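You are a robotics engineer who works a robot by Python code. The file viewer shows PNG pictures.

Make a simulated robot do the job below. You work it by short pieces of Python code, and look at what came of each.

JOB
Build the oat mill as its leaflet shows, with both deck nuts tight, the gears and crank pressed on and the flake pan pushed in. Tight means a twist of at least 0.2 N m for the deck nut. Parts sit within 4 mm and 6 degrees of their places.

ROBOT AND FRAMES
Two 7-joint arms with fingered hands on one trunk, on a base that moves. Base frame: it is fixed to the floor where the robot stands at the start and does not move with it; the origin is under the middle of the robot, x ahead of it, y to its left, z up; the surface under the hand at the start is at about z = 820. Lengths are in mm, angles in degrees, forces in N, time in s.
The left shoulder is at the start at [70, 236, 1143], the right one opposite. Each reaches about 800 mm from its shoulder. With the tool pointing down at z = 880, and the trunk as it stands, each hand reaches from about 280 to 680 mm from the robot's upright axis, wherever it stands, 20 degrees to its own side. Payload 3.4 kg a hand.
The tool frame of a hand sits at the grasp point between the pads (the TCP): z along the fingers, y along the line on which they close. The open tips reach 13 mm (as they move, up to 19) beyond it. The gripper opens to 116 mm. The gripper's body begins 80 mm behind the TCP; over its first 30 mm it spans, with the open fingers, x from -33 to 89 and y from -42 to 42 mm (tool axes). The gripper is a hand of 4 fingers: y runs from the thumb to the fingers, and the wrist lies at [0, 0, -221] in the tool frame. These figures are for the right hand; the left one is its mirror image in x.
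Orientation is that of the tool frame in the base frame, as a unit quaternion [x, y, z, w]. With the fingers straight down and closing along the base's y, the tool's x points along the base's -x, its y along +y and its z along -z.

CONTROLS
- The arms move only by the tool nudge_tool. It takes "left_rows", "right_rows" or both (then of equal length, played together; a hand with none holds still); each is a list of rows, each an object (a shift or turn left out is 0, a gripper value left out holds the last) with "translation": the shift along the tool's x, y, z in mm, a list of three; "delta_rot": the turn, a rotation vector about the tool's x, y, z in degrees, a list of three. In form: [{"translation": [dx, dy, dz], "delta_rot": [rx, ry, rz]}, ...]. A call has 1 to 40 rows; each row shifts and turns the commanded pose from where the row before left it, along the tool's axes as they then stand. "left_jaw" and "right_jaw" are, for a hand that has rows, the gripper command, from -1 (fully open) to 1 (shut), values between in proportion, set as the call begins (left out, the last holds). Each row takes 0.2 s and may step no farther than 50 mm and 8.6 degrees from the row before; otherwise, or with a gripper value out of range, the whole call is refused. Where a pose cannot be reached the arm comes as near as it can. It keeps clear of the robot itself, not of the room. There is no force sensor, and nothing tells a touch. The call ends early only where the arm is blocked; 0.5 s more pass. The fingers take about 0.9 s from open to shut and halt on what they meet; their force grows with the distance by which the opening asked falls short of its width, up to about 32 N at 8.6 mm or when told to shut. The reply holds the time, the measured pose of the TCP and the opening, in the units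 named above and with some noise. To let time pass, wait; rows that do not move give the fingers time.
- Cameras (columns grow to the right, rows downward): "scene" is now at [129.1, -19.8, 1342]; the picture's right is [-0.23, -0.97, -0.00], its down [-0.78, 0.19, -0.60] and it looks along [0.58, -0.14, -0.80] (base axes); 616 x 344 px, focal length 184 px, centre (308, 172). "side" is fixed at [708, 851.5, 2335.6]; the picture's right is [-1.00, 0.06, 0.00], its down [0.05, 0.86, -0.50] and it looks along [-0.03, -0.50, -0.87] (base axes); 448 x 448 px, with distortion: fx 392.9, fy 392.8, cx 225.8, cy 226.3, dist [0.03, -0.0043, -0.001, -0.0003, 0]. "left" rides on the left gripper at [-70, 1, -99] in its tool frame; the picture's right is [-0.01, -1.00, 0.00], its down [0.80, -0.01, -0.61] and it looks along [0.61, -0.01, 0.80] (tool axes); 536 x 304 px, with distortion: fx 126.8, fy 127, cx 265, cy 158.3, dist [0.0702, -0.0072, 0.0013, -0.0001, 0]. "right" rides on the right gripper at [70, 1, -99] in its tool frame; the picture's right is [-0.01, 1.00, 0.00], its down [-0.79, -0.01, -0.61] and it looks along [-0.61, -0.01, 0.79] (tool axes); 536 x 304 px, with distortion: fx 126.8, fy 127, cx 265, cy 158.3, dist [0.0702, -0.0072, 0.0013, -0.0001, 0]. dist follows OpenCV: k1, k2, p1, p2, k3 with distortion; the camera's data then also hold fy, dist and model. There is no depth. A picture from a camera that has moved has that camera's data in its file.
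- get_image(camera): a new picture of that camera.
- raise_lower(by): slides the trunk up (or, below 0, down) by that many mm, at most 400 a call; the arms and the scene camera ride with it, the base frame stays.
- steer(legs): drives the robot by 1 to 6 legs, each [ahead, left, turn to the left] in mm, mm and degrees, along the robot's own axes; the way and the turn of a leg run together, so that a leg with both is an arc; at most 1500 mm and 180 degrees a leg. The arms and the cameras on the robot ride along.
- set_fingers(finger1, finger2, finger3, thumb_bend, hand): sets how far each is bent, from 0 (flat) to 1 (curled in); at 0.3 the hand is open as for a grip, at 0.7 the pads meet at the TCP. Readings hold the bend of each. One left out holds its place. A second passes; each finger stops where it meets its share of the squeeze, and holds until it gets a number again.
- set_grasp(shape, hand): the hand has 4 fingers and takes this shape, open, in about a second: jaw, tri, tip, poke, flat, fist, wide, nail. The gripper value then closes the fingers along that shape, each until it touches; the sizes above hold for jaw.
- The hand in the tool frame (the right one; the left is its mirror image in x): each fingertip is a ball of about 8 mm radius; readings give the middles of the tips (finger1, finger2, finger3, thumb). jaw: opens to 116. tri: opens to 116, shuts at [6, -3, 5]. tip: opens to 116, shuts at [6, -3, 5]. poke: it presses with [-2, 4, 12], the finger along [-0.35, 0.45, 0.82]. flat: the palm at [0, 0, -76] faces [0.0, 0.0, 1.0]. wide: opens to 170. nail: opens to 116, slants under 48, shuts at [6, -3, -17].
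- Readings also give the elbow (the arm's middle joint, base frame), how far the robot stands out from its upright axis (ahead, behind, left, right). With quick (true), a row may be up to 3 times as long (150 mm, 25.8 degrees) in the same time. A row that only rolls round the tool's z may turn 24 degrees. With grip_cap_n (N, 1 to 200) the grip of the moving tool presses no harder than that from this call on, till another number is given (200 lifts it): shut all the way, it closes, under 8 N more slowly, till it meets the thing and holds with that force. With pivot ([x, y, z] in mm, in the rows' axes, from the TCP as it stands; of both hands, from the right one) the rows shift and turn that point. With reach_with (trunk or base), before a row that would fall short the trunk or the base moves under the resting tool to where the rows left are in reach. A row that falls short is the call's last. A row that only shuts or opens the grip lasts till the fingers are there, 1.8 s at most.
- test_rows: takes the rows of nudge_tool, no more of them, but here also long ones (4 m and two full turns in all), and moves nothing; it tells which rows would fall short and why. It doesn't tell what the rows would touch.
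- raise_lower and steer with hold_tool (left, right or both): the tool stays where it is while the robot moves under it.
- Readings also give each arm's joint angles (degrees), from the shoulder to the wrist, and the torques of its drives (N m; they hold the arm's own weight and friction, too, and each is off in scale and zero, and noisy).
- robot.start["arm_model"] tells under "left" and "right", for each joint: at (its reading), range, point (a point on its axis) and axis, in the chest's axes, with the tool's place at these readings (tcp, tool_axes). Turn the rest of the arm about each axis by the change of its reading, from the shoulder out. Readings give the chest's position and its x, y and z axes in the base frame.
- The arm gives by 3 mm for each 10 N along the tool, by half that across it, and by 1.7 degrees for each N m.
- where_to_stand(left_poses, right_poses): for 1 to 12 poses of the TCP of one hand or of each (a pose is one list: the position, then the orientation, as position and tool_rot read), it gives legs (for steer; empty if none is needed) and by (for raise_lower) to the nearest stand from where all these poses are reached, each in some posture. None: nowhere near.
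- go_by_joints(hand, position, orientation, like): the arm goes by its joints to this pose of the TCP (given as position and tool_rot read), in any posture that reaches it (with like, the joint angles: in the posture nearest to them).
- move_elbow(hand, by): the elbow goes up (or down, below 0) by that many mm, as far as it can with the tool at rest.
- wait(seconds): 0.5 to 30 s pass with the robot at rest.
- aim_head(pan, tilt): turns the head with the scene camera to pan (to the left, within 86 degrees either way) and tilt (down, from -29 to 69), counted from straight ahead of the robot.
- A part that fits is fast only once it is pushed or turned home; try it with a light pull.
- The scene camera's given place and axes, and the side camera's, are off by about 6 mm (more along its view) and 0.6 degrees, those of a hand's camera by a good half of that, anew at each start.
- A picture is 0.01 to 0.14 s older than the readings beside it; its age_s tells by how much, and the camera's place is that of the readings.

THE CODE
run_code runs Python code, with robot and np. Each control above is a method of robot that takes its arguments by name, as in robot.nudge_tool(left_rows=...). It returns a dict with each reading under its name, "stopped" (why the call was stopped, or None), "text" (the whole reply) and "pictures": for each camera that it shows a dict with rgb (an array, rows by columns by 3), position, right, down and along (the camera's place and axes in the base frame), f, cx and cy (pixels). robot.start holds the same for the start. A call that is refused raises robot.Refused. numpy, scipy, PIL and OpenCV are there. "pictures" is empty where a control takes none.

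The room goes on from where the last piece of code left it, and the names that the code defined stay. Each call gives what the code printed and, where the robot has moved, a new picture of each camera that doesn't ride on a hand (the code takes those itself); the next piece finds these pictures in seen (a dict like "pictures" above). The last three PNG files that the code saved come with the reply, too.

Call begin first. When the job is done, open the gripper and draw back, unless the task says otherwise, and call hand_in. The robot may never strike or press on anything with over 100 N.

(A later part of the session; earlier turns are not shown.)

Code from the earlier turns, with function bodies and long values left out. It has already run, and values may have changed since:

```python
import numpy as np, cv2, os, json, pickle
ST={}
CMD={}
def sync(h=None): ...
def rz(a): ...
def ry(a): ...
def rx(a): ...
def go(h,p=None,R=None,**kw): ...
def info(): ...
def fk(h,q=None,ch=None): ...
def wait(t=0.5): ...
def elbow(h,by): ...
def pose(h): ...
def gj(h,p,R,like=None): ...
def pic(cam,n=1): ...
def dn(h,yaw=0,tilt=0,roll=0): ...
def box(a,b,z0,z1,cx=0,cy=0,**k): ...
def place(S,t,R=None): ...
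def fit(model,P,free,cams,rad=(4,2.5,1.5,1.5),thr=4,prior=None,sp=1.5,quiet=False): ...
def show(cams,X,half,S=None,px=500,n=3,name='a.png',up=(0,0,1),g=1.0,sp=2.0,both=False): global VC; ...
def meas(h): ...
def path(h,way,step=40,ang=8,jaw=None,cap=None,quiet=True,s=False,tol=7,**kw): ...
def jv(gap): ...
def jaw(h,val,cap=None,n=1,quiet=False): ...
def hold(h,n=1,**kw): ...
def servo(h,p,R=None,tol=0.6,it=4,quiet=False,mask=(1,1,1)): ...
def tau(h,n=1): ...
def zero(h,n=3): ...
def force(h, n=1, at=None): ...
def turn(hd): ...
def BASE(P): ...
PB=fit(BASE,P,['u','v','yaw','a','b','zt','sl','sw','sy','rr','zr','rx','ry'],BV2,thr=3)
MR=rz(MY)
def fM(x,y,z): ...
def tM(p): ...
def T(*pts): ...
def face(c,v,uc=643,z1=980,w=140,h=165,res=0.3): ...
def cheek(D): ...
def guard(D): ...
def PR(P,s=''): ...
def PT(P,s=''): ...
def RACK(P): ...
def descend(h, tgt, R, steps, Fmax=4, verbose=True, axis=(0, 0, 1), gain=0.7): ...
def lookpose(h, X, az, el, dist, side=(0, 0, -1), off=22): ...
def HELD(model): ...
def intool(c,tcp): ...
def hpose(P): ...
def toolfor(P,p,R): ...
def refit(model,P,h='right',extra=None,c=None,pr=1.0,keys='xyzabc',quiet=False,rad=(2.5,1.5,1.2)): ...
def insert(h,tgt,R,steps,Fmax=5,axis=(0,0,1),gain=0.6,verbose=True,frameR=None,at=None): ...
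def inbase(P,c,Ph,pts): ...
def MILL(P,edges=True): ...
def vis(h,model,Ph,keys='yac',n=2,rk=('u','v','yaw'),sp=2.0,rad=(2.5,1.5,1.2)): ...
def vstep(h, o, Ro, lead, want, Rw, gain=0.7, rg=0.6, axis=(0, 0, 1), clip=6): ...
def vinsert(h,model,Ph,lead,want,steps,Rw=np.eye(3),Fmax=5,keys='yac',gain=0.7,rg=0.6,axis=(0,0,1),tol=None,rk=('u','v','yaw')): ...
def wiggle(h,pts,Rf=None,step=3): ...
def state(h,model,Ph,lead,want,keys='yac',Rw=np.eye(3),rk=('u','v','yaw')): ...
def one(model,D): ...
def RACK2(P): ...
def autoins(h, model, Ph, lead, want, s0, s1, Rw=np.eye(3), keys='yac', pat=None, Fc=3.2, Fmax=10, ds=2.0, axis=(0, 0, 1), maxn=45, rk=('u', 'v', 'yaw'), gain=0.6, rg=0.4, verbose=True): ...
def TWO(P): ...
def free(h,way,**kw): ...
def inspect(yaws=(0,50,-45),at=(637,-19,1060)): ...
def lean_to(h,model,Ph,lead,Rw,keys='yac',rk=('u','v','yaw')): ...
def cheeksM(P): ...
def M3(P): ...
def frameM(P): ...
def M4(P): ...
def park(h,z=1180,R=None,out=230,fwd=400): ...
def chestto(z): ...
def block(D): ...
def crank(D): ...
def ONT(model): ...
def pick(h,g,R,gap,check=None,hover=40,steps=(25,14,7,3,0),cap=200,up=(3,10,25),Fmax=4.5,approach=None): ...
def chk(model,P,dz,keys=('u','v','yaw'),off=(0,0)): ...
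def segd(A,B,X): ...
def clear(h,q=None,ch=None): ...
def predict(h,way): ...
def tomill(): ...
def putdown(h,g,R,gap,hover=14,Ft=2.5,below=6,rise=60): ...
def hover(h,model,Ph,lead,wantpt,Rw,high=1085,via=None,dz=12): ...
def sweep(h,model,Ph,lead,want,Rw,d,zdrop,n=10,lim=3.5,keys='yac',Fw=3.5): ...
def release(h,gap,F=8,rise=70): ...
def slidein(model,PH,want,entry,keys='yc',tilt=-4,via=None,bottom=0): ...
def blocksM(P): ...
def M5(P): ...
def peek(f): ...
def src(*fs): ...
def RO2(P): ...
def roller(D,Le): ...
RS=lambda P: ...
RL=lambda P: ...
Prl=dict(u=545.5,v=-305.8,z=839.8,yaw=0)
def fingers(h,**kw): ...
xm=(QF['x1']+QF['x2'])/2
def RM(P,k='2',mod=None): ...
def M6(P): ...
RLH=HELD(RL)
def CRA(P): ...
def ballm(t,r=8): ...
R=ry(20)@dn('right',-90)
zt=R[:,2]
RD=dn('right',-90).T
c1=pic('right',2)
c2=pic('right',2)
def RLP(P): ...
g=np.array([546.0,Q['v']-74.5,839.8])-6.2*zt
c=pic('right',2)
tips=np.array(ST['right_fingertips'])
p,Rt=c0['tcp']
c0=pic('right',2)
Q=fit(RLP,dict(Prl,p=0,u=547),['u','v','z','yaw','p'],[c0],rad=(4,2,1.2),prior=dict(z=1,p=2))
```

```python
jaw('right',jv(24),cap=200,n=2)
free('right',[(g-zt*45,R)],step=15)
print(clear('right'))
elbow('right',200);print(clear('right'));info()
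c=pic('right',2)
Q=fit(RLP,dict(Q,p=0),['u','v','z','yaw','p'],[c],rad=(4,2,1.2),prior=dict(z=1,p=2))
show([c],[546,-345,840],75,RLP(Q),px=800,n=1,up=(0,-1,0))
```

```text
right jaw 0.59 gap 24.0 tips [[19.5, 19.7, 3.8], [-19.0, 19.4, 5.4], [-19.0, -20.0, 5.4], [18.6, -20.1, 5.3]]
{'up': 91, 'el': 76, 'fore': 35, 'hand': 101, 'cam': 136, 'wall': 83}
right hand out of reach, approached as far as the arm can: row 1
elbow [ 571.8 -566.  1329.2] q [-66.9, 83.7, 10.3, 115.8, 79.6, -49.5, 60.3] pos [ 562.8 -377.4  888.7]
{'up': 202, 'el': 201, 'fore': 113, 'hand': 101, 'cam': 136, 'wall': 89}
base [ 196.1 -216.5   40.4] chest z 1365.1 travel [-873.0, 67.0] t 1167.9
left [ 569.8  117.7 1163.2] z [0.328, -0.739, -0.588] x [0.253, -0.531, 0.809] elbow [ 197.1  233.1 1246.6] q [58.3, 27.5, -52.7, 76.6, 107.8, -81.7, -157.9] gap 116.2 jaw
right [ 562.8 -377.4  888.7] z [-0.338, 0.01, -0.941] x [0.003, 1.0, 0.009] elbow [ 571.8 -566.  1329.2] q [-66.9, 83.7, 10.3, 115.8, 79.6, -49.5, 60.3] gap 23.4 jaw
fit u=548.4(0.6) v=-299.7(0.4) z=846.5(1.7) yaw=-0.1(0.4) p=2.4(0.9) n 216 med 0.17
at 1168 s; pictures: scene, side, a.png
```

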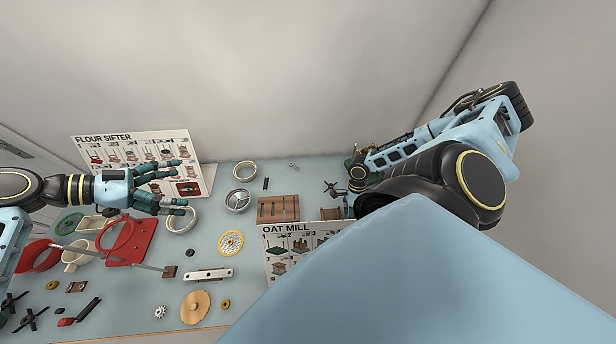

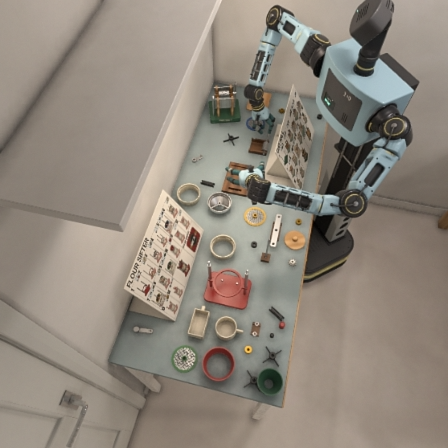

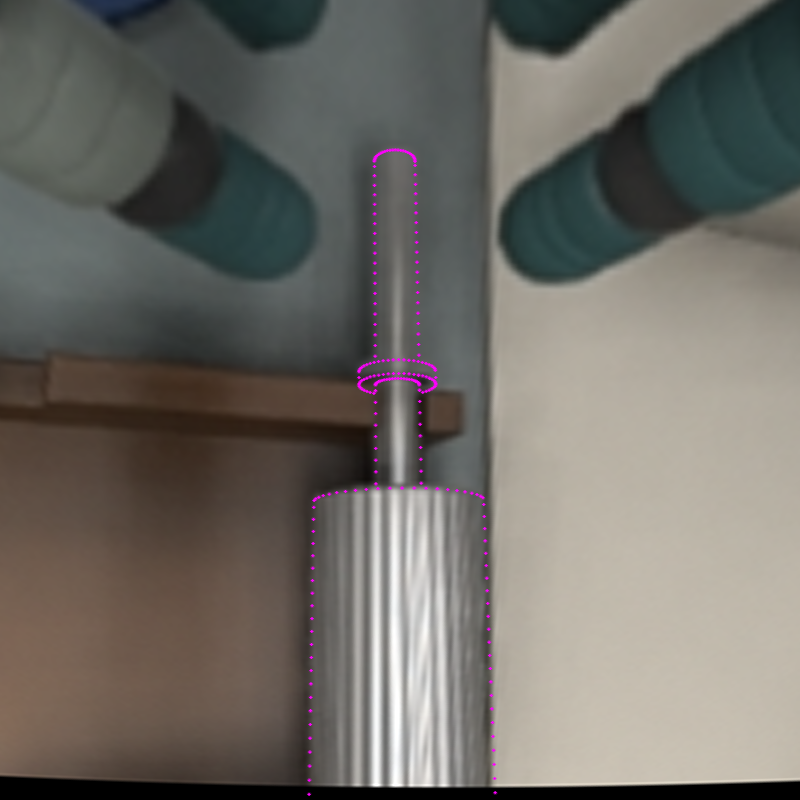

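```python
free('right',[([615,-385,975],dn('right',-90))],step=20,jaw=-1)
gj('right',[615,-385,985],dn('right',-90),like=[30,100,-87,130,58,-42,86]);sync('right');print(ST['right_joint angles'],clear('right'))
free('right',[([610,-365,930],dn('right',-90))],step=20);wait();c1=pic('right',2)
free('right',[([570,-365,905],dn('right',-90))],step=20);wait();c2=pic('right',2);print(ST['right_joint angles'],clear('right'))
def RC(P): return RLP(P)+place([box(45.2,3.7,820,842.5,0,s*37) for s in(1,-1)],(P['cu'],P['cv'],0))
Q=fit(RC,dict(Prl,v=-300.5,p=0,cu=578.8,cv=-305.6),['u','v','z','yaw','p','cu','cv'],[c1,c2],rad=(3,2,1.2))
show([c1,c2],[546,-335,840],75,RC(Q),px=800,n=2,up=(0,-1,0))
```

```text
right at [ 614.5 -386.1  986. ] err [-0.5 -1.1  1. ] [0.1 0.4 0.2] q [37.8, 113.1, -87.8, 137.7, 64.0, -45.5, 166.6] elbow [ 542.3 -581.7 1427.3]
[37.8, 113.1, -87.8, 137.7, 64.0, -45.5, 166.6] {'up': 230, 'el': 289, 'fore': 138, 'hand': 91, 'cam': 192, 'wall': 73}
>> right hand out of reach, approached as far as the arm can: row 2 (row 2: joint 3, 7 at its end (1 is at the shoulder); short by 12.0 mm and 0.0 degrees)
pose [ 594.1 -366.1  919.4] aim [ 570. -365.  905.] err [24.1 -1.1 14.4] [ 0.  -0.   0.1] q [92.6, 105.3, -146.9, 131.2, 46.5, -53.1, 172.4]
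Traceback (most recent call last):
  File "code131", line 4, in <module>
    free('right',[([570,-365,905],dn('right',-90))],step=20);wait();c2=pic('right',2);print(ST['right_joint angles'],clear('right'))
    ~~~~^^^^^^^^^^^^^^^^^^^^^^^^^^^^^^^^^^^^^^^^^^^^^^^^^^^^
  File "code69", line 3, in free
    kw.setdefault('tol',12);kw.setdefault('step',35);return path(h,way,s=True,**kw)
                                                            ~~~~^^^^^^^^^^^^^^^^^^^
RuntimeError: stopped or short
at 1177 s; pictures: scene, side
```

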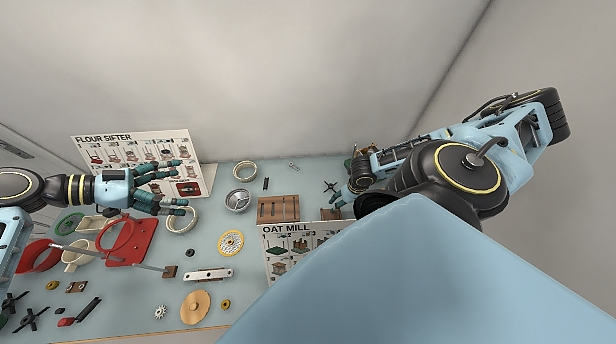

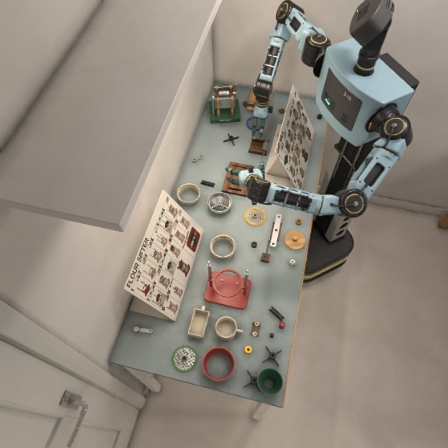

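```python
info();print(dn('right',-90).round(2));print(CMD['right']);print(clear('right'))
p,Rk,pts,ax=fk('right');print(p,Rk.round(2))
print(ST["right joints allow a turn about the tool's z of"])
```

```text
base [ 196.1 -216.5   40.4] chest z 1365.8 travel [-873.0, 67.0] t 1176.6
left [ 571.4  117.3 1164. ] z [0.33, -0.74, -0.585] x [0.254, -0.527, 0.811] elbow [ 197.6  234.3 1247.5] q [58.3, 27.4, -52.7, 76.3, 107.7, -81.7, -158.1] gap 116.2 jaw
right [ 594.1 -366.1  919.4] z [0.005, -0.003, -1.0] x [1.0, -0.001, 0.005] elbow [ 536.6 -589.2 1340.8] q [92.6, 105.3, -146.9, 131.2, 46.5, -53.1, 172.4] gap 116.0 jaw
[[ 1. -0.  0.]
 [-0. -1. -0.]
 [ 0.  0. -1.]]
(array([ 594.1, -366.1,  919.4]), array([[ 1., -0.,  0.],
       [-0., -1., -0.],
       [ 0.,  0., -1.]]))
{'up': 206, 'el': 207, 'fore': 82, 'hand': 68, 'cam': 179, 'wall': 65}
[ 590.9 -364.8  919.2] [[ 1.  0.  0.]
 [ 0. -1. -0.]
 [ 0.  0. -1.]]
[0.0, -350.0]
at 1177 s; pictures: none, as the robot has not moved
```

```python
RDL=RD.copy();RD=np.diag([-1.,1,-1]);print(dn('right',-90).round(2))
free('right',[([615,-385,985],None)],step=20)
gj('right',[615,-385,990],dn('right',-90),like=[30,100,-87,130,58,-42,86]);sync('right');print(ST['right_joint angles'],clear('right'))
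free('right',[([610,-365,930],dn('right',-90))],step=20);wait();c1=pic('right',2)
free('right',[([575,-365,910],ry(10)@dn('right',-90))],step=20);wait();c2=pic('right',2);print(ST['right_joint angles'],clear('right'))
def RC(P): return RLP(P)+place([box(45.2,3.7,820,842.5,0,s*37) for s in(1,-1)],(P['cu'],P['cv'],0))
Q=fit(RC,dict(Prl,v=-300.5,p=0,cu=578.8,cv=-305.6),['u','v','z','yaw','p','cu','cv'],[c1,c2],rad=(3,2,1.2))
show([c1,c2],[546,-335,840],75,RC(Q),px=800,n=2,up=(0,-1,0))
```

```text
[[-0.  1.  0.]
 [ 1.  0.  0.]
 [ 0.  0. -1.]]
right at [ 613.5 -386.9  992.2] err [-1.5 -1.9  2.2] [0.  0.3 0.4] q [32.3, 113.6, -82.9, 137.9, 64.8, -43.9, 77.2] elbow [ 544.1 -576.7 1440.5]
[32.3, 113.6, -82.9, 137.9, 64.8, -43.9, 77.2] {'up': 233, 'el': 300, 'fore': 144, 'hand': 93, 'cam': 122, 'wall': 78}
[27.9, 94.5, -86.9, 125.1, 64.2, -43.1, 79.5] {'up': 222, 'el': 234, 'fore': 95, 'hand': 79, 'cam': 118, 'wall': 99}
fit u=546.1(0.3) v=-301.2(0.2) z=837.6(0.8) yaw=0.9(0.4) p=-1.2(0.8) cu=579.2(0.2) cv=-305.7(0.1) n 1129 med 0.22
at 1183 s; pictures: scene, side, a.png
```

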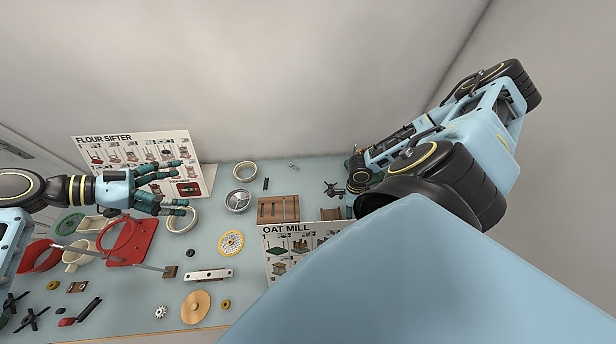

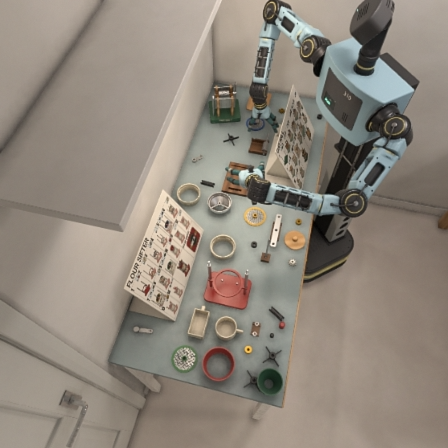

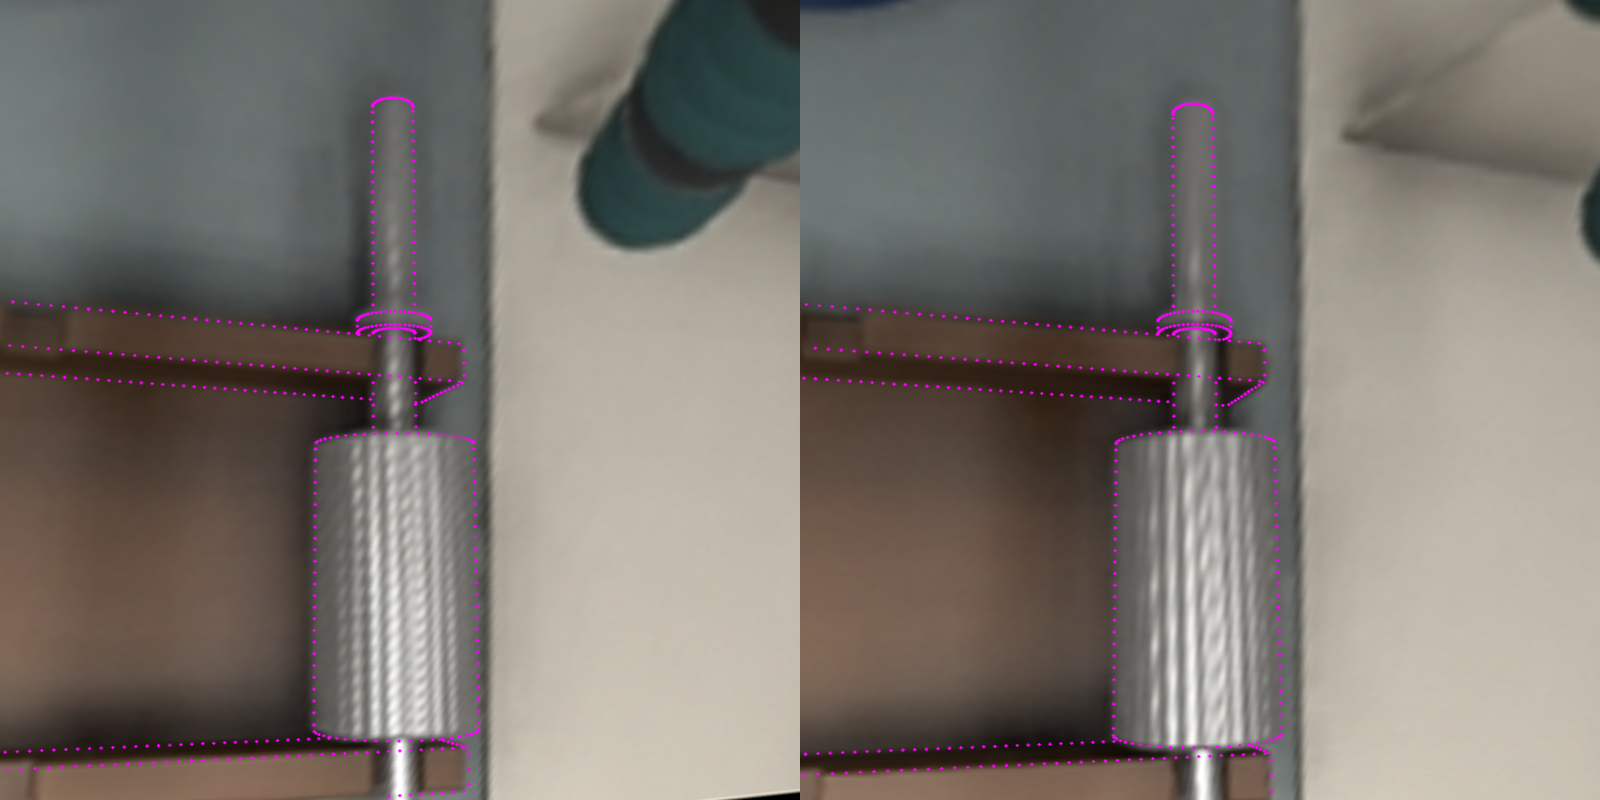

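```python
Prl.update(v=-300.8,u=546.2)
R=ry(20)@dn('right',-90);zt=R[:,2]
g=np.array([Prl['u'],Prl['v']-74.3,839.8])-6.0*zt
free('right',[(g-zt*70+[10,0,0],R)],step=25,jaw=jv(22),cap=200);hold('right',3)
free('right',[(g-zt*30,R)],step=25);servo('right',g-zt*22,R,tol=1.0);zero('right')
print(descend('right',g,R,[12,6,3,0],Fmax=5,axis=-zt))
servo('right',g,R,tol=0.6,it=5);zero('right');print(clear('right'))
c=pic('right',2)
jaw('right',jv(14),cap=200,n=2)
CS=[]
for cp in (6,12,20):
    jaw('right',1,cap=cp,n=3);c0=pic('right',2);CS.append(c0)
    Q=fit(RLP,dict(Prl,p=0),['u','v','z','yaw','p'],[c0],rad=(3,2,1.2),prior=dict(z=1,p=2));print(force('right'))
show([c]+CS,[546,-355,840],60,ONT(RL)(Prl),px=700,n=2,up=(0,-1,0))
```

```text
servo right [ 555.8 -375.5  865.4] e [-0.1  0.4  0.7] [-0.3 -0.1 -0.2] n 3
 s 12 e [ 3.7 -0.4 12.4] F [ 0.3 -0.3  0.7]
 s 6 e [1.8 1.1 5.3] F [ 0.2 -0.2  2.1]
 s 3 e [ 1.5 -0.2  2.2] F [ 0.5 -0.2  2.6]
 s 0 e [ 0.6 -0.3  0. ] F [0.5 0.2 1.8]
True
servo right [ 548.4 -375.2  845.2] e [-0.1  0.1  0.3] [ 0.   0.  -0.2] n 1
{'up': 194, 'el': 189, 'fore': 98, 'hand': 102, 'cam': 143, 'wall': 119}
right jaw 0.76 gap 16.2 tips [[18.9, 11.9, 3.1], [-18.9, 11.6, 3.3], [-18.0, -11.1, 3.1], [18.2, -14.1, 3.3]]
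right jaw 1 gap 6.1 tips [[19.3, 8.3, 4.1], [-19.2, 6.9, 4.2], [-18.6, -12.4, 3.8], [18.1, -11.7, 3.9]]
fit u=546.4(0.3) v=-299.7(0.2) z=840.4(0.6) yaw=-0.2(0.3) p=-0.7(0.7) n 146 med 0.21
[-0.8 -0.2 -1.1]
right jaw 1 gap 5.4 tips [[19.3, 8.3, 4.1], [-18.3, 6.2, 4.4], [-18.4, -10.9, 3.1], [19.7, -10.1, 4.0]]
fit u=547.4(0.3) v=-299.7(0.3) z=841.1(0.7) yaw=-0.5(0.3) p=-0.6(0.6) n 145 med 0.2
[-0.6 -0.4 -0.6]
right jaw 1 gap 5.5 tips [[19.3, 8.3, 4.1], [-18.3, 6.2, 4.4], [-19.5, -9.9, 2.7], [18.4, -8.4, 3.6]]
fit u=547.5(0.3) v=-299.5(0.3) z=841.3(0.7) yaw=-0.2(0.4) p=-1.1(0.9) n 139 med 0.2
[-1.  -0.4 -1.2]
at 1198 s; pictures: scene, side, a.png
```

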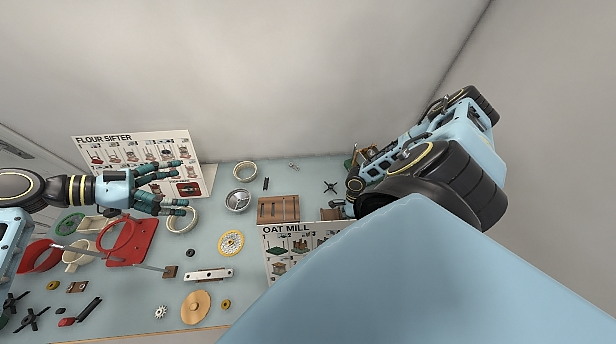

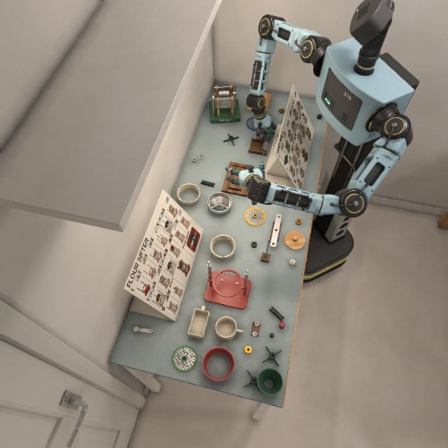

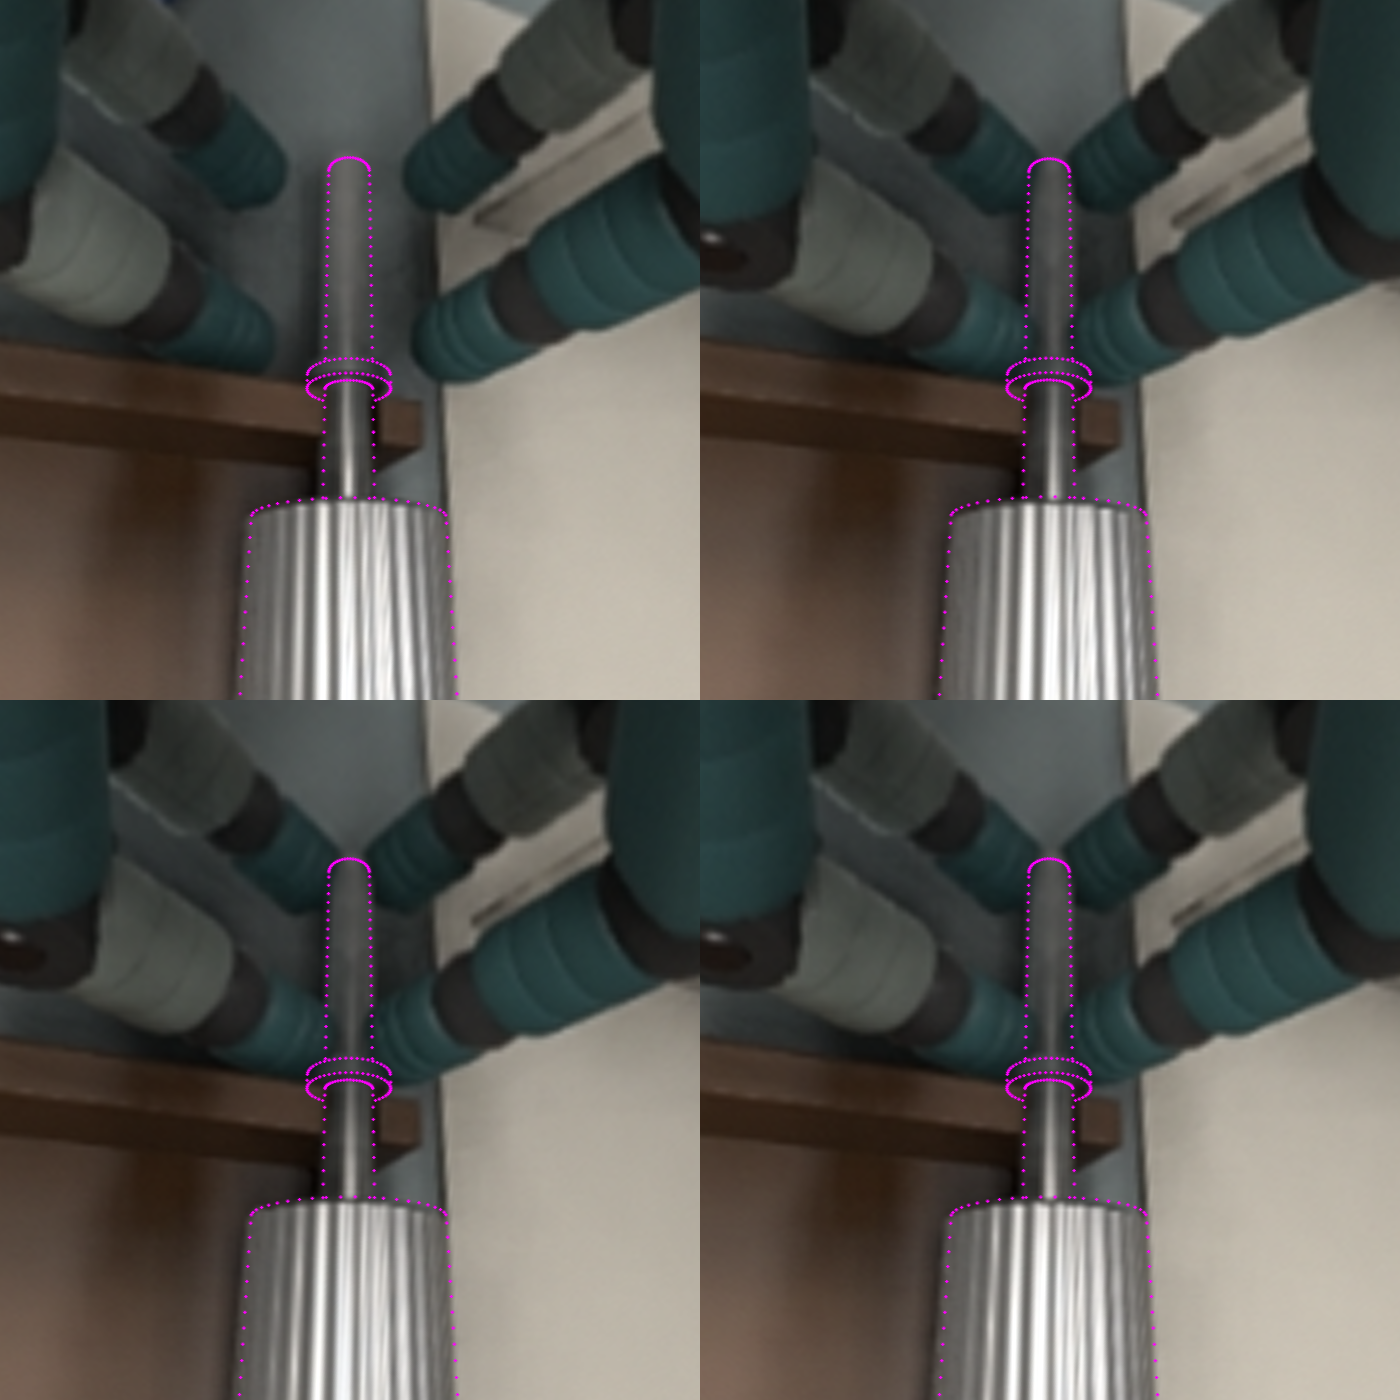

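```python
m=meas('right');p,Rt=c0['tcp'];t=Rt.T@(np.array([546.6,-299.7,840])-p)
PH0=dict(x=t[0],y=t[1],z=t[2],a=0,b=0,c=0,R0=RDL);print(t)
PH=refit(RLH,PH0,c=c0,keys='xyzbc',pr=2)
for s in (2,4,7,10):
    descend('right',m[0],m[1],[s],Fmax=10,verbose=True)
    c=pic('right',2);PH=refit(RLH,PH,c=c,keys='xyzbc',pr=3,rad=(3,2,1.2));print(ST['right_fingertips'])
for i in range(2):
    hold('right',5);c=pic('right',2);PH=refit(RLH,PH,c=c,keys='xyzbc',pr=3,rad=(3,2,1.2));print(ST['right_fingertips'],force('right'))
show([c],[546,-345,848],70,place(RLH(PH),*c['tcp']),px=800,n=1,up=(0,-1,0))
```

```text
[75.5  0.4  3.9]
fit x=75.7(0.2) y=0.8(0.1) z=2.4(0.7) b=-0.3(0.9) c=1.0(0.2) n 140 med 0.19
 s 2 e [-0.5 -0.2  1.2] F [-1.4 -1.  -4.1]
fit x=75.6(0.2) y=1.1(0.1) z=3.5(0.7) b=-1.3(0.7) c=1.3(0.2) n 144 med 0.17
[[19.3, 8.3, 4.1], [-18.3, 6.2, 4.4], [-19.5, -9.9, 2.7], [18.4, -8.4, 3.6]]
 s 4 e [-0.5  0.6  3.9] F [-1.4 -0.  -5.3]
fit x=75.6(0.3) y=1.6(0.1) z=5.0(0.6) b=-2.6(1.0) c=1.6(0.2) n 151 med 0.17
[[19.3, 8.3, 4.1], [-18.3, 6.2, 4.4], [-19.5, -9.9, 2.7], [18.4, -8.4, 3.6]]
 s 7 e [ 0.4 -0.   7.5] F [-0.5  0.3 -1.9]
fit x=76.7(0.3) y=1.6(0.1) z=1.8(0.8) b=-7.9(1.3) c=1.3(0.3) n 149 med 0.25
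[[19.0, 2.4, 1.6], [-19.0, 1.9, 2.5], [-19.0, -5.8, 0.6], [19.3, -3.0, 0.9]]
 s 10 e [-1.3  0.1 10.4] F [ 0.2 -0.2 -0.7]
fit x=77.1(0.3) y=1.8(0.2) z=4.3(0.9) b=-12.0(0.7) c=1.1(0.2) n 178 med 0.4
[[18.6, 1.1, 1.0], [-19.1, 3.1, 2.6], [-18.9, -5.3, 3.8], [19.3, -5.2, 2.4]]
fit x=77.5(0.2) y=1.7(0.2) z=4.0(0.8) b=-13.3(0.8) c=0.6(0.3) n 159 med 0.33
[[18.9, 0.5, 2.0], [-19.2, 1.7, 4.0], [-18.9, -5.3, 3.8], [19.0, -4.1, 2.0]] [-0.2 -0.2 -1.8]
fit x=77.5(0.2) y=1.7(0.2) z=3.9(0.8) b=-13.1(0.7) c=0.6(0.3) n 160 med 0.34
[[18.9, -0.2, 1.3], [-19.2, 1.7, 4.0], [-18.9, -5.3, 3.8], [19.0, -4.1, 2.0]] [-0.2 -0.3 -1.6]
at 1203 s; pictures: scene, side, a.png
```

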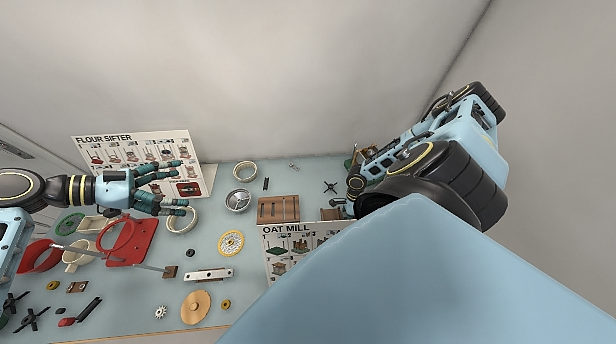

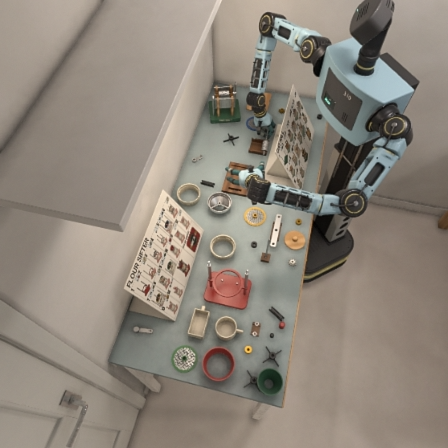

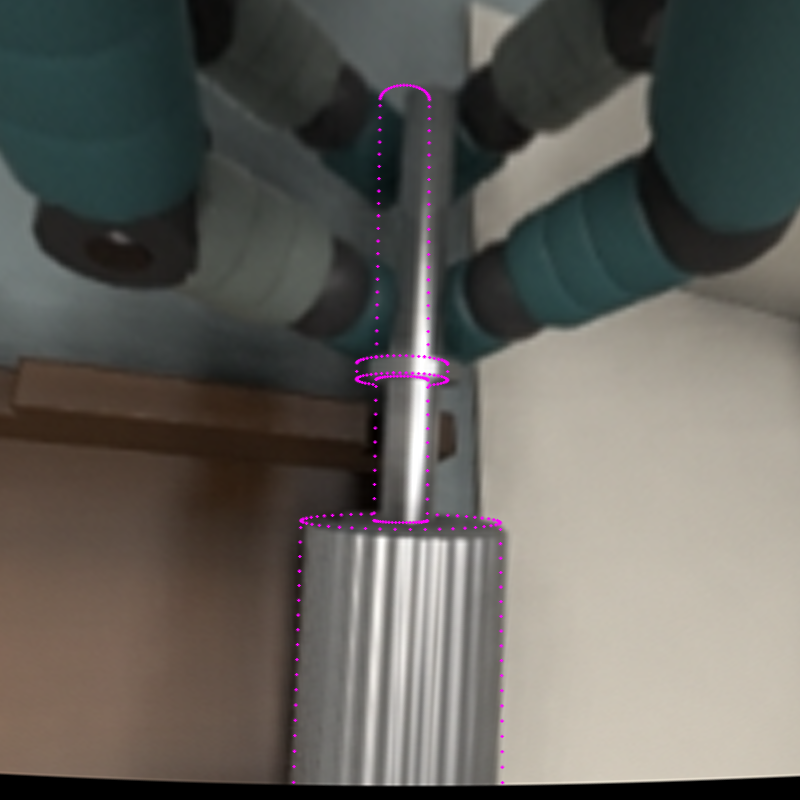

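```python
go('right',g+[0.5,-3,0],R,step=3,tol=15)
go('right',g+[0.5,-4,-4],R,step=3,tol=15)
for gp in (4,9,15,24): jaw('right',jv(gp),cap=200,n=2,quiet=True)
print(force('right'))
free('right',[(g-zt*45,R),([590,-365,915],ry(10)@dn('right',-90))],step=20);jaw('right',jv(70),n=2,quiet=True);wait();c1=pic('right',2)
free('right',[([560,-345,905],ry(10)@dn('right',-90))],step=20);wait();c2=pic('right',2);print(ST['right_joint angles'],clear('right'))
Q=fit(RC,dict(Prl,v=-300.5,p=0,cu=578.8,cv=-305.6),['u','v','z','yaw','p','cu','cv'],[c1,c2],rad=(4,3,2,1.2))
show([c1,c2],[546,-335,840],75,RC(Q),px=800,n=2,up=(0,-1,0))
```

```text
[-0.5  0.3 -0.1]
[25.4, 91.1, -84.3, 126.2, 60.2, -45.3, 85.0] {'up': 216, 'el': 222, 'fore': 82, 'hand': 67, 'cam': 109, 'wall': 105}
fit u=546.7(0.2) v=-300.5(0.1) z=839.2(0.5) yaw=0.2(0.3) p=-0.5(0.6) cu=579.3(0.2) cv=-306.5(0.1) n 1077 med 0.23
at 1213 s; pictures: scene, side, a.png
```

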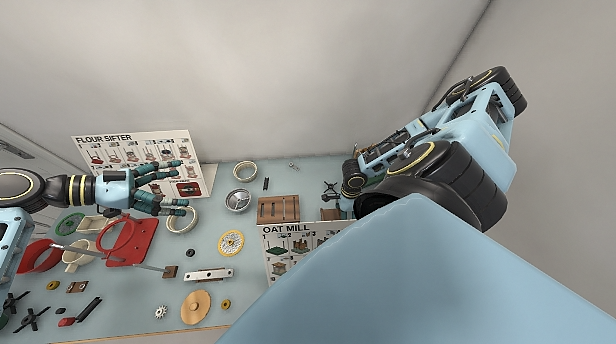

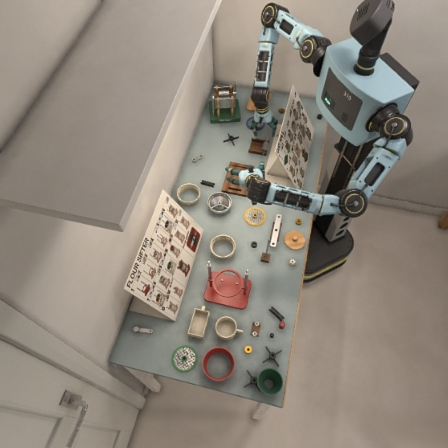

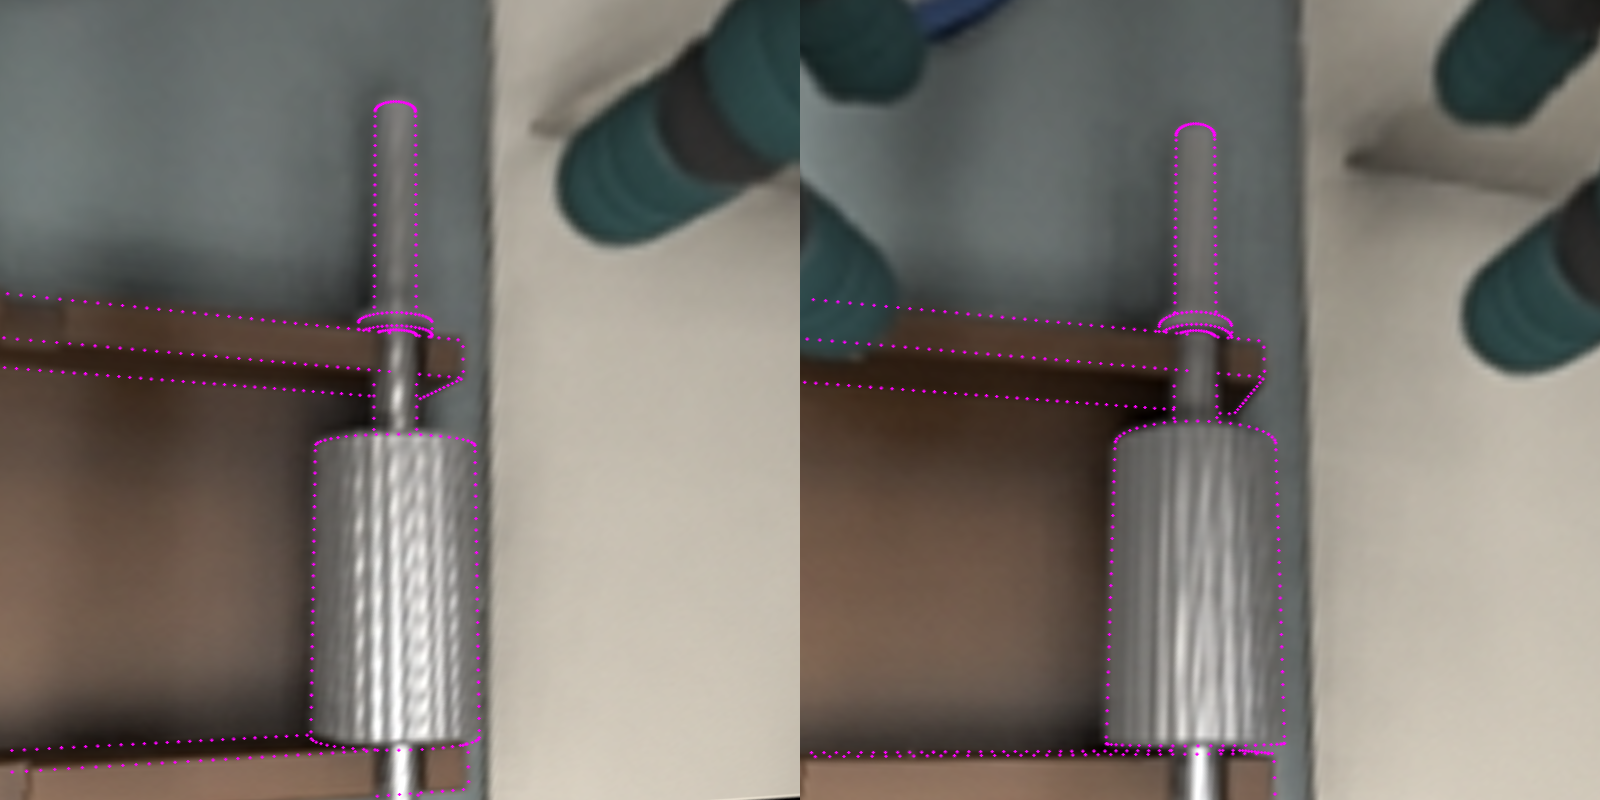

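```python
Prl.update(v=-300.4,u=546.3)
R=ry(10)@dn('right',-90);zt=R[:,2]
g=np.array([Prl['u'],Prl['v']-1.2,839.8])-12*zt
predict('right',[(g-zt*40,R),(g,R)])
free('right',[(g-zt*40,R)],step=25,jaw=jv(42),cap=200);servo('right',g-zt*25,R,tol=1.0);zero('right')
print(descend('right',g,R,[14,7,3,0],Fmax=5,axis=-zt,verbose=False))
servo('right',g,R,tol=0.6,it=5);zero('right');print(clear('right'))
jaw('right',jv(35),cap=200,n=2)
for cp in (6,14,24):
    jaw('right',1,cap=cp,n=3);print(force('right'))
c0=pic('right',2);m=meas('right');p,Rt=c0['tcp'];t=Rt.T@(np.array([546.3,-300.4,839.8])-p)
PH0=dict(x=t[0],y=t[1],z=t[2],a=0,b=0,c=0,R0=RDL);print(t)
PH=refit(RLH,PH0,c=c0,keys='xyzbc',pr=2)
for s in (2,4,8):
    descend('right',m[0],m[1],[s],Fmax=10,verbose=True)
    c=pic('right',2);PH=refit(RLH,PH,c=c,keys='xyzbc',pr=3,rad=(3,2,1.2));print(ST['right_fingertips'])
for i in range(2):
    hold('right',6);c=pic('right',2);PH=refit(RLH,PH,c=c,keys='xyzbc',pr=3,rad=(3,2,1.2));print(ST['right_fingertips'],force('right'))
show([c],[546,-315,848],70,place(RLH(PH),*c['tcp']),px=800,n=1)
```

```text
predict True [ 25.  76. -85. 116.  55. -48.  91.] {'up': 177, 'el': 167, 'fore': 68, 'hand': 65, 'cam': 110, 'wall': 113}
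servo right [ 552.2 -302.   875.5] e [0.5 0.4 0.7] [-0.1 -0.2  0. ] n 2
True
servo right [ 548.3 -301.   851.4] e [ 0.1 -0.6  0.2] [ 0.1 -0.1  0. ] n 5
{'up': 175, 'el': 165, 'fore': 65, 'hand': 62, 'cam': 121, 'wall': 136}
right jaw 0.4 gap 34.3 tips [[19.3, 24.9, 4.7], [-18.9, 24.7, 3.5], [-19.1, -25.4, 4.7], [19.4, -24.9, 4.9]]
right jaw 1 gap 25.0 tips [[18.3, 20.9, 3.6], [-19.0, 20.6, 3.4], [-19.3, -20.2, 4.4], [19.2, -20.7, 3.8]]
[-0.6  0.1 -0. ]
right jaw 1 gap 24.5 tips [[19.1, 19.1, 4.0], [-18.9, 19.6, 4.4], [-18.8, -19.2, 3.7], [19.1, -18.8, 4.9]]
[-0.8 -0.2  0.7]
right jaw 1 gap 24.5 tips [[19.1, 19.1, 4.0], [-19.1, 18.3, 4.3], [-18.8, -17.8, 4.4], [18.3, -17.9, 4.7]]
[-1.  -0.1  0.6]
[ 0.4  0.3 12.2]
fit x=-0.3(0.3) y=0.8(0.2) z=13.8(0.8) b=0.1(0.6) c=0.3(0.2) n 251 med 0.14
 s 2 e [ 0.9 -1.2  2.8] F [ 0.7  1.2 -1.6]
fit x=-0.2(0.3) y=0.5(0.2) z=15.9(0.9) b=-0.4(0.6) c=0.3(0.2) n 274 med 0.16
[[19.4, 18.1, 4.3], [-19.1, 18.3, 4.3], [-18.8, -17.8, 4.4], [18.3, -17.9, 4.7]]
 s 4 e [ 0.4 -0.6  2.5] F [ 0.6 -1.1 -0.2]
fit x=-0.5(0.3) y=0.7(0.2) z=17.2(0.8) b=-0.6(0.6) c=0.6(0.2) n 267 med 0.17
[[19.3, 18.9, 3.7], [-18.8, 18.6, 3.9], [-18.9, -18.2, 3.2], [18.8, -18.6, 5.3]]
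 s 8 e [0.5 0.1 9.1] F [ 2.1  0.8 -0.2]
fit x=0.0(0.4) y=1.1(0.2) z=19.0(0.9) b=-0.3(0.7) c=0.4(0.2) n 229 med 0.15
[[19.1, 12.7, 2.1], [-19.3, 12.9, 3.5], [-19.4, -12.6, 2.9], [19.1, -12.9, 3.3]]
fit x=-0.3(0.6) y=1.1(0.2) z=22.1(1.7) b=0.6(1.1) c=0.3(0.2) n 245 med 0.24
[[19.1, 12.7, 2.1], [-18.6, 11.7, 2.1], [-18.8, -12.1, 2.3], [19.1, -12.9, 3.3]] [2.5 0.4 2.2]
fit x=-1.1(0.4) y=1.0(0.2) z=25.4(0.9) b=-1.5(0.6) c=0.3(0.2) n 263 med 0.16
[[18.8, 11.9, 3.5], [-18.6, 11.7, 2.1], [-18.8, -12.1, 2.3], [19.1, -12.9, 3.3]] [2.4 0.4 2.3]
at 1232 s; pictures: scene, side, a.png
```

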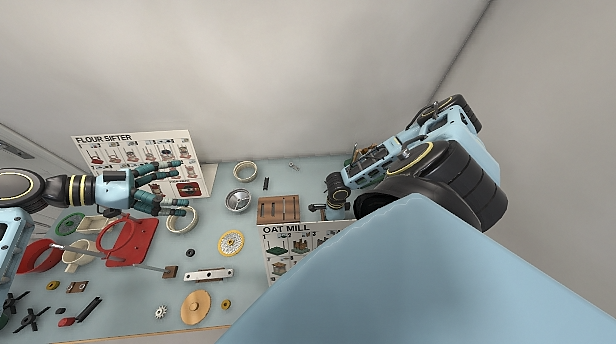

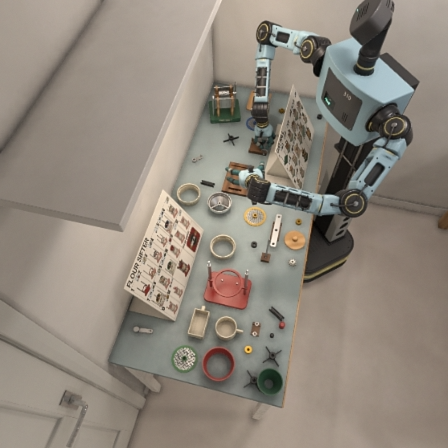

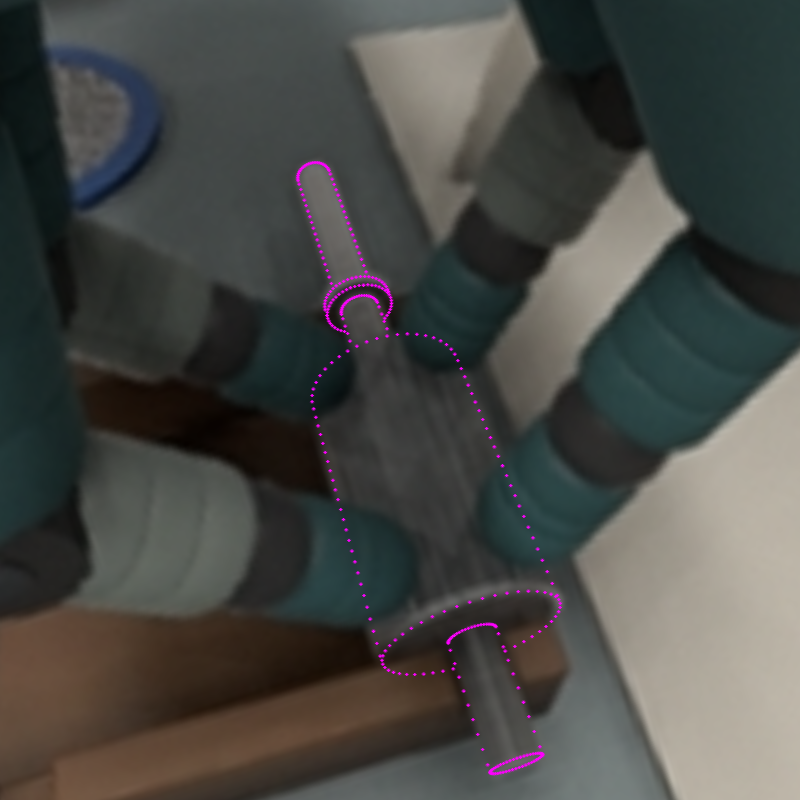

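```python
jaw('right',jv(42),cap=200,n=2,quiet=True)
c=pic('right',2);Q=fit(ONT(RL),Prl,['u','v'],[c],rad=(3,2,1.2))
g=np.array([Prl['u'],Q['v']-1.2,839.8])-5.8*zt
zero('right');print(descend('right',g,R,[7,3,0],Fmax=5,axis=-zt,verbose=False))
servo('right',g,R,tol=0.6,it=5);zero('right')
jaw('right',jv(36),cap=200,n=2)
for cp in (6,14,26):
    jaw('right',1,cap=cp,n=3);print(force('right'))
c0=pic('right',2);m=meas('right');p,Rt=c0['tcp'];t=Rt.T@(np.array([546.3,Q['v'],839.8])-p)
PH0=dict(x=t[0],y=t[1],z=t[2],a=0,b=0,c=0,R0=RDL);print(t)
PH=refit(RLH,PH0,c=c0,keys='xyzbc',pr=2)
for s in (2,5,9):
    descend('right',m[0],m[1],[s],Fmax=10,verbose=True)
    c=pic('right',2);PH=refit(RLH,PH,c=c,keys='xyzbc',pr=3,rad=(3,2,1.2));print(ST['right_fingertips'])
for i in range(3):
    hold('right',8);c=pic('right',2);PH=refit(RLH,PH,c=c,keys='xyzbc',pr=3,rad=(3,2,1.2));print(ST['right_fingertips'],force('right'))
show([c],[546,-315,848],70,place(RLH(PH),*c['tcp']),px=800,n=1)
```

```text
fit u=547.0(0.2) v=-299.0(0.1) n 277 med 0.17
True
servo right [ 547.6 -301.4  845.1] e [-0.3  1.3  0.4] [ 0.1  0.4 -0. ] n 5
right jaw 0.38 gap 37.1 tips [[19.6, 25.7, 4.5], [-18.9, 25.6, 4.0], [-19.0, -25.9, 5.0], [19.3, -26.1, 4.4]]
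right jaw 1 gap 26.9 tips [[18.9, 20.1, 4.7], [-19.5, 21.6, 4.5], [-18.7, -21.2, 4.8], [18.6, -22.1, 3.6]]
[-0.5  0.3 -1.3]
right jaw 1 gap 26.8 tips [[18.9, 20.1, 4.7], [-18.9, 19.6, 4.1], [-18.7, -19.8, 4.2], [19.5, -20.2, 3.8]]
[-0.7 -0.1 -1.2]
right jaw 1 gap 26.9 tips [[17.8, 19.4, 4.0], [-19.4, 20.0, 3.9], [-18.7, -19.8, 4.2], [18.7, -19.5, 2.7]]
[-1.2 -0.1 -1.9]
[1.9 0.  4.1]
fit x=1.3(0.3) y=0.6(0.2) z=3.9(0.6) b=0.2(0.4) c=0.5(0.2) n 249 med 0.15
 s 2 e [0.1 0.3 1.9] F [-1.3  0.5 -6.3]
fit x=1.2(0.4) y=0.6(0.2) z=4.0(0.6) b=0.4(0.4) c=0.5(0.2) n 260 med 0.16
[[17.8, 19.4, 4.0], [-19.4, 20.0, 3.9], [-18.7, -19.8, 4.2], [18.7, -19.5, 2.7]]
 s 5 e [-0.2  0.8  6.5] F [ 0.2  0.5 -4.6]
fit x=-0.7(0.4) y=0.6(0.1) z=6.1(0.8) b=-0.3(0.6) c=0.3(0.2) n 285 med 0.15
[[19.1, 20.3, 4.1], [-18.9, 20.9, 4.7], [-18.7, -19.8, 4.2], [18.9, -19.0, 3.0]]
 s 9 e [-0.9 -0.7  9.4] F [-0.2  0.4 -5.1]
fit x=-0.6(0.4) y=0.6(0.2) z=5.9(0.7) b=-0.2(0.5) c=0.3(0.2) n 299 med 0.15
[[19.1, 20.3, 4.1], [-18.9, 20.9, 4.7], [-18.7, -19.8, 4.2], [18.9, -19.0, 3.0]]
fit x=-0.6(0.4) y=0.6(0.2) z=6.0(0.7) b=-0.3(0.5) c=0.4(0.2) n 292 med 0.15
[[19.3, 19.0, 3.9], [-18.1, 18.5, 4.2], [-18.7, -19.8, 4.2], [19.2, -19.8, 2.5]] [-0.   0.2 -3.9]
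fit x=-0.6(0.4) y=0.6(0.2) z=5.9(0.7) b=-0.2(0.5) c=0.4(0.2) n 292 med 0.14
[[19.3, 19.0, 3.9], [-18.1, 18.5, 4.2], [-18.7, -19.8, 4.2], [19.2, -19.8, 2.5]] [-0.2  0.2 -3.6]
fit x=-0.6(0.4) y=0.6(0.1) z=5.8(0.7) b=-0.2(0.5) c=0.4(0.2) n 300 med 0.15
[[19.3, 19.0, 3.9], [-18.1, 18.5, 4.2], [-18.7, -19.8, 4.2], [19.2, -19.8, 2.5]] [ 0.1  0.3 -3.8]
at 1251 s; pictures: scene, side, a.png
```

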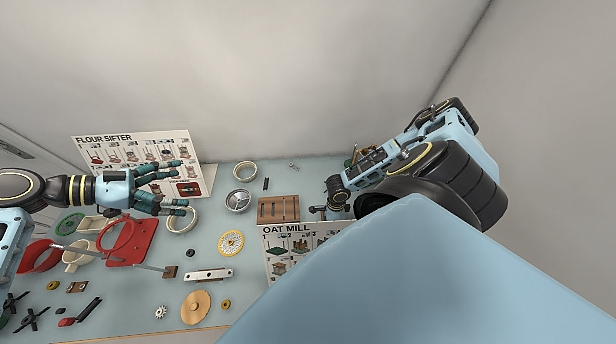

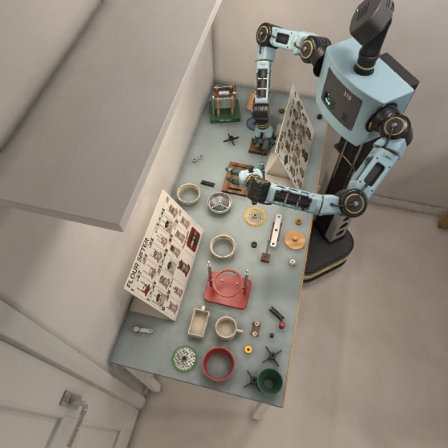

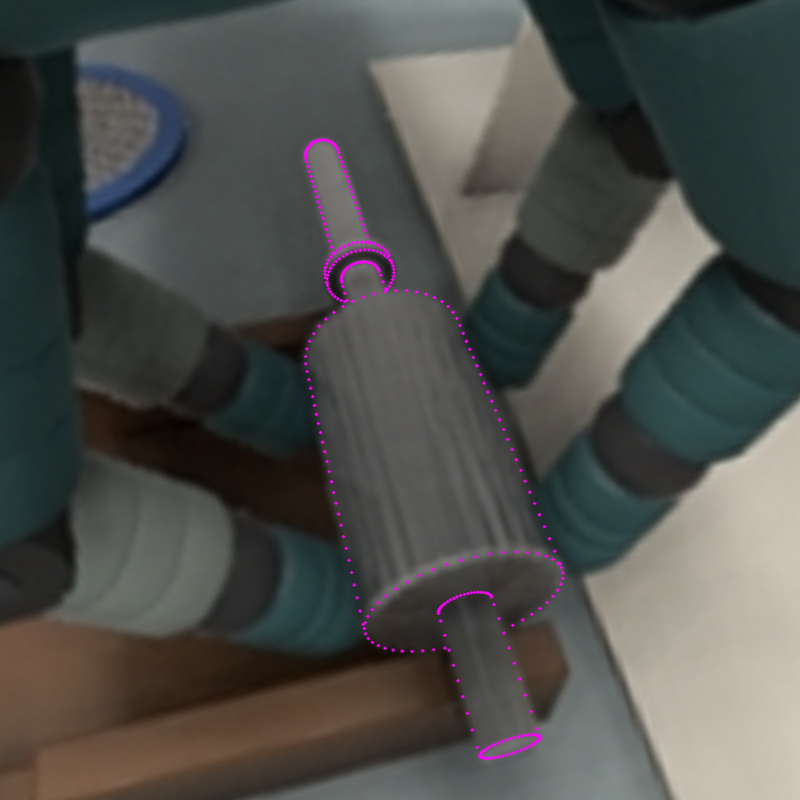

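```python
Rw=ry(7)
want=np.array([-15.5+xm+1.5,0,87])
PH['x']=0.0;PH['z']=5.4
tg,Rt=toolfor(PH,fM(*(want+[0,0,42])),MR@Rw)
p0=pose('right')[0]
way=[(p0+[8,0,50],R),([640,-340,1030],dn('right',-110)),(np.r_[tg[:2]+[-20,20],1035],Rt),(np.r_[tg[:2],1030],Rt)]
predict('right',way+[(tg,Rt)])
free('right',way,step=16,ang=4)
c=pic('right',2);PH=refit(RLH,PH,c=c,keys='xyzbc');print(ST['right_fingertips'],clear('right'),ST['right_joint angles'])
tg,Rt=toolfor(PH,fM(*(want+[0,0,42])),MR@Rw)
free('right',[(tg+[0,0,4],Rt)],step=12);servo('right',tg,Rt,tol=1.0);zero('right')
e,F,PH,c=state('right',RLH,PH,(0,0,0),want,keys='xyzbc',Rw=Rw)
show([c],fM(-10,0,105),80,MILL(PB)+place(RLH(PH),*c['tcp']),px=900,n=1,both=True)
```

```text
predict True [ 40. 102. -82.  86. 114. -50.  85.] {'up': 190, 'el': 184, 'fore': 70, 'hand': 63, 'cam': 105, 'wall': 74}
fit x=0.1(0.3) y=0.5(0.2) z=5.4(0.6) b=-0.4(0.5) c=0.6(0.2) n 279 med 0.18
[[19.3, 19.0, 3.9], [-18.1, 18.5, 4.2], [-18.7, -19.8, 4.2], [19.2, -19.8, 2.5]] {'up': 231, 'el': 274, 'fore': 277, 'hand': 282, 'cam': 382, 'wall': 77} [42.7, 107.6, -78.4, 90.8, 113.0, -56.1, 87.1]
servo right [ 799.  -486.8  983.7] e [ 0.5 -0.1  0.8] [ 0.2 -0.2 -0.1] n 3
 e [-0.5 -1.2 40.4] rot [-0.5 -0.2  0.2] F [-0.1  0.1 -0.6] cmd-meas [-1.3 -0.   0.6]
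at 1262 s; pictures: scene, side, a.png
```

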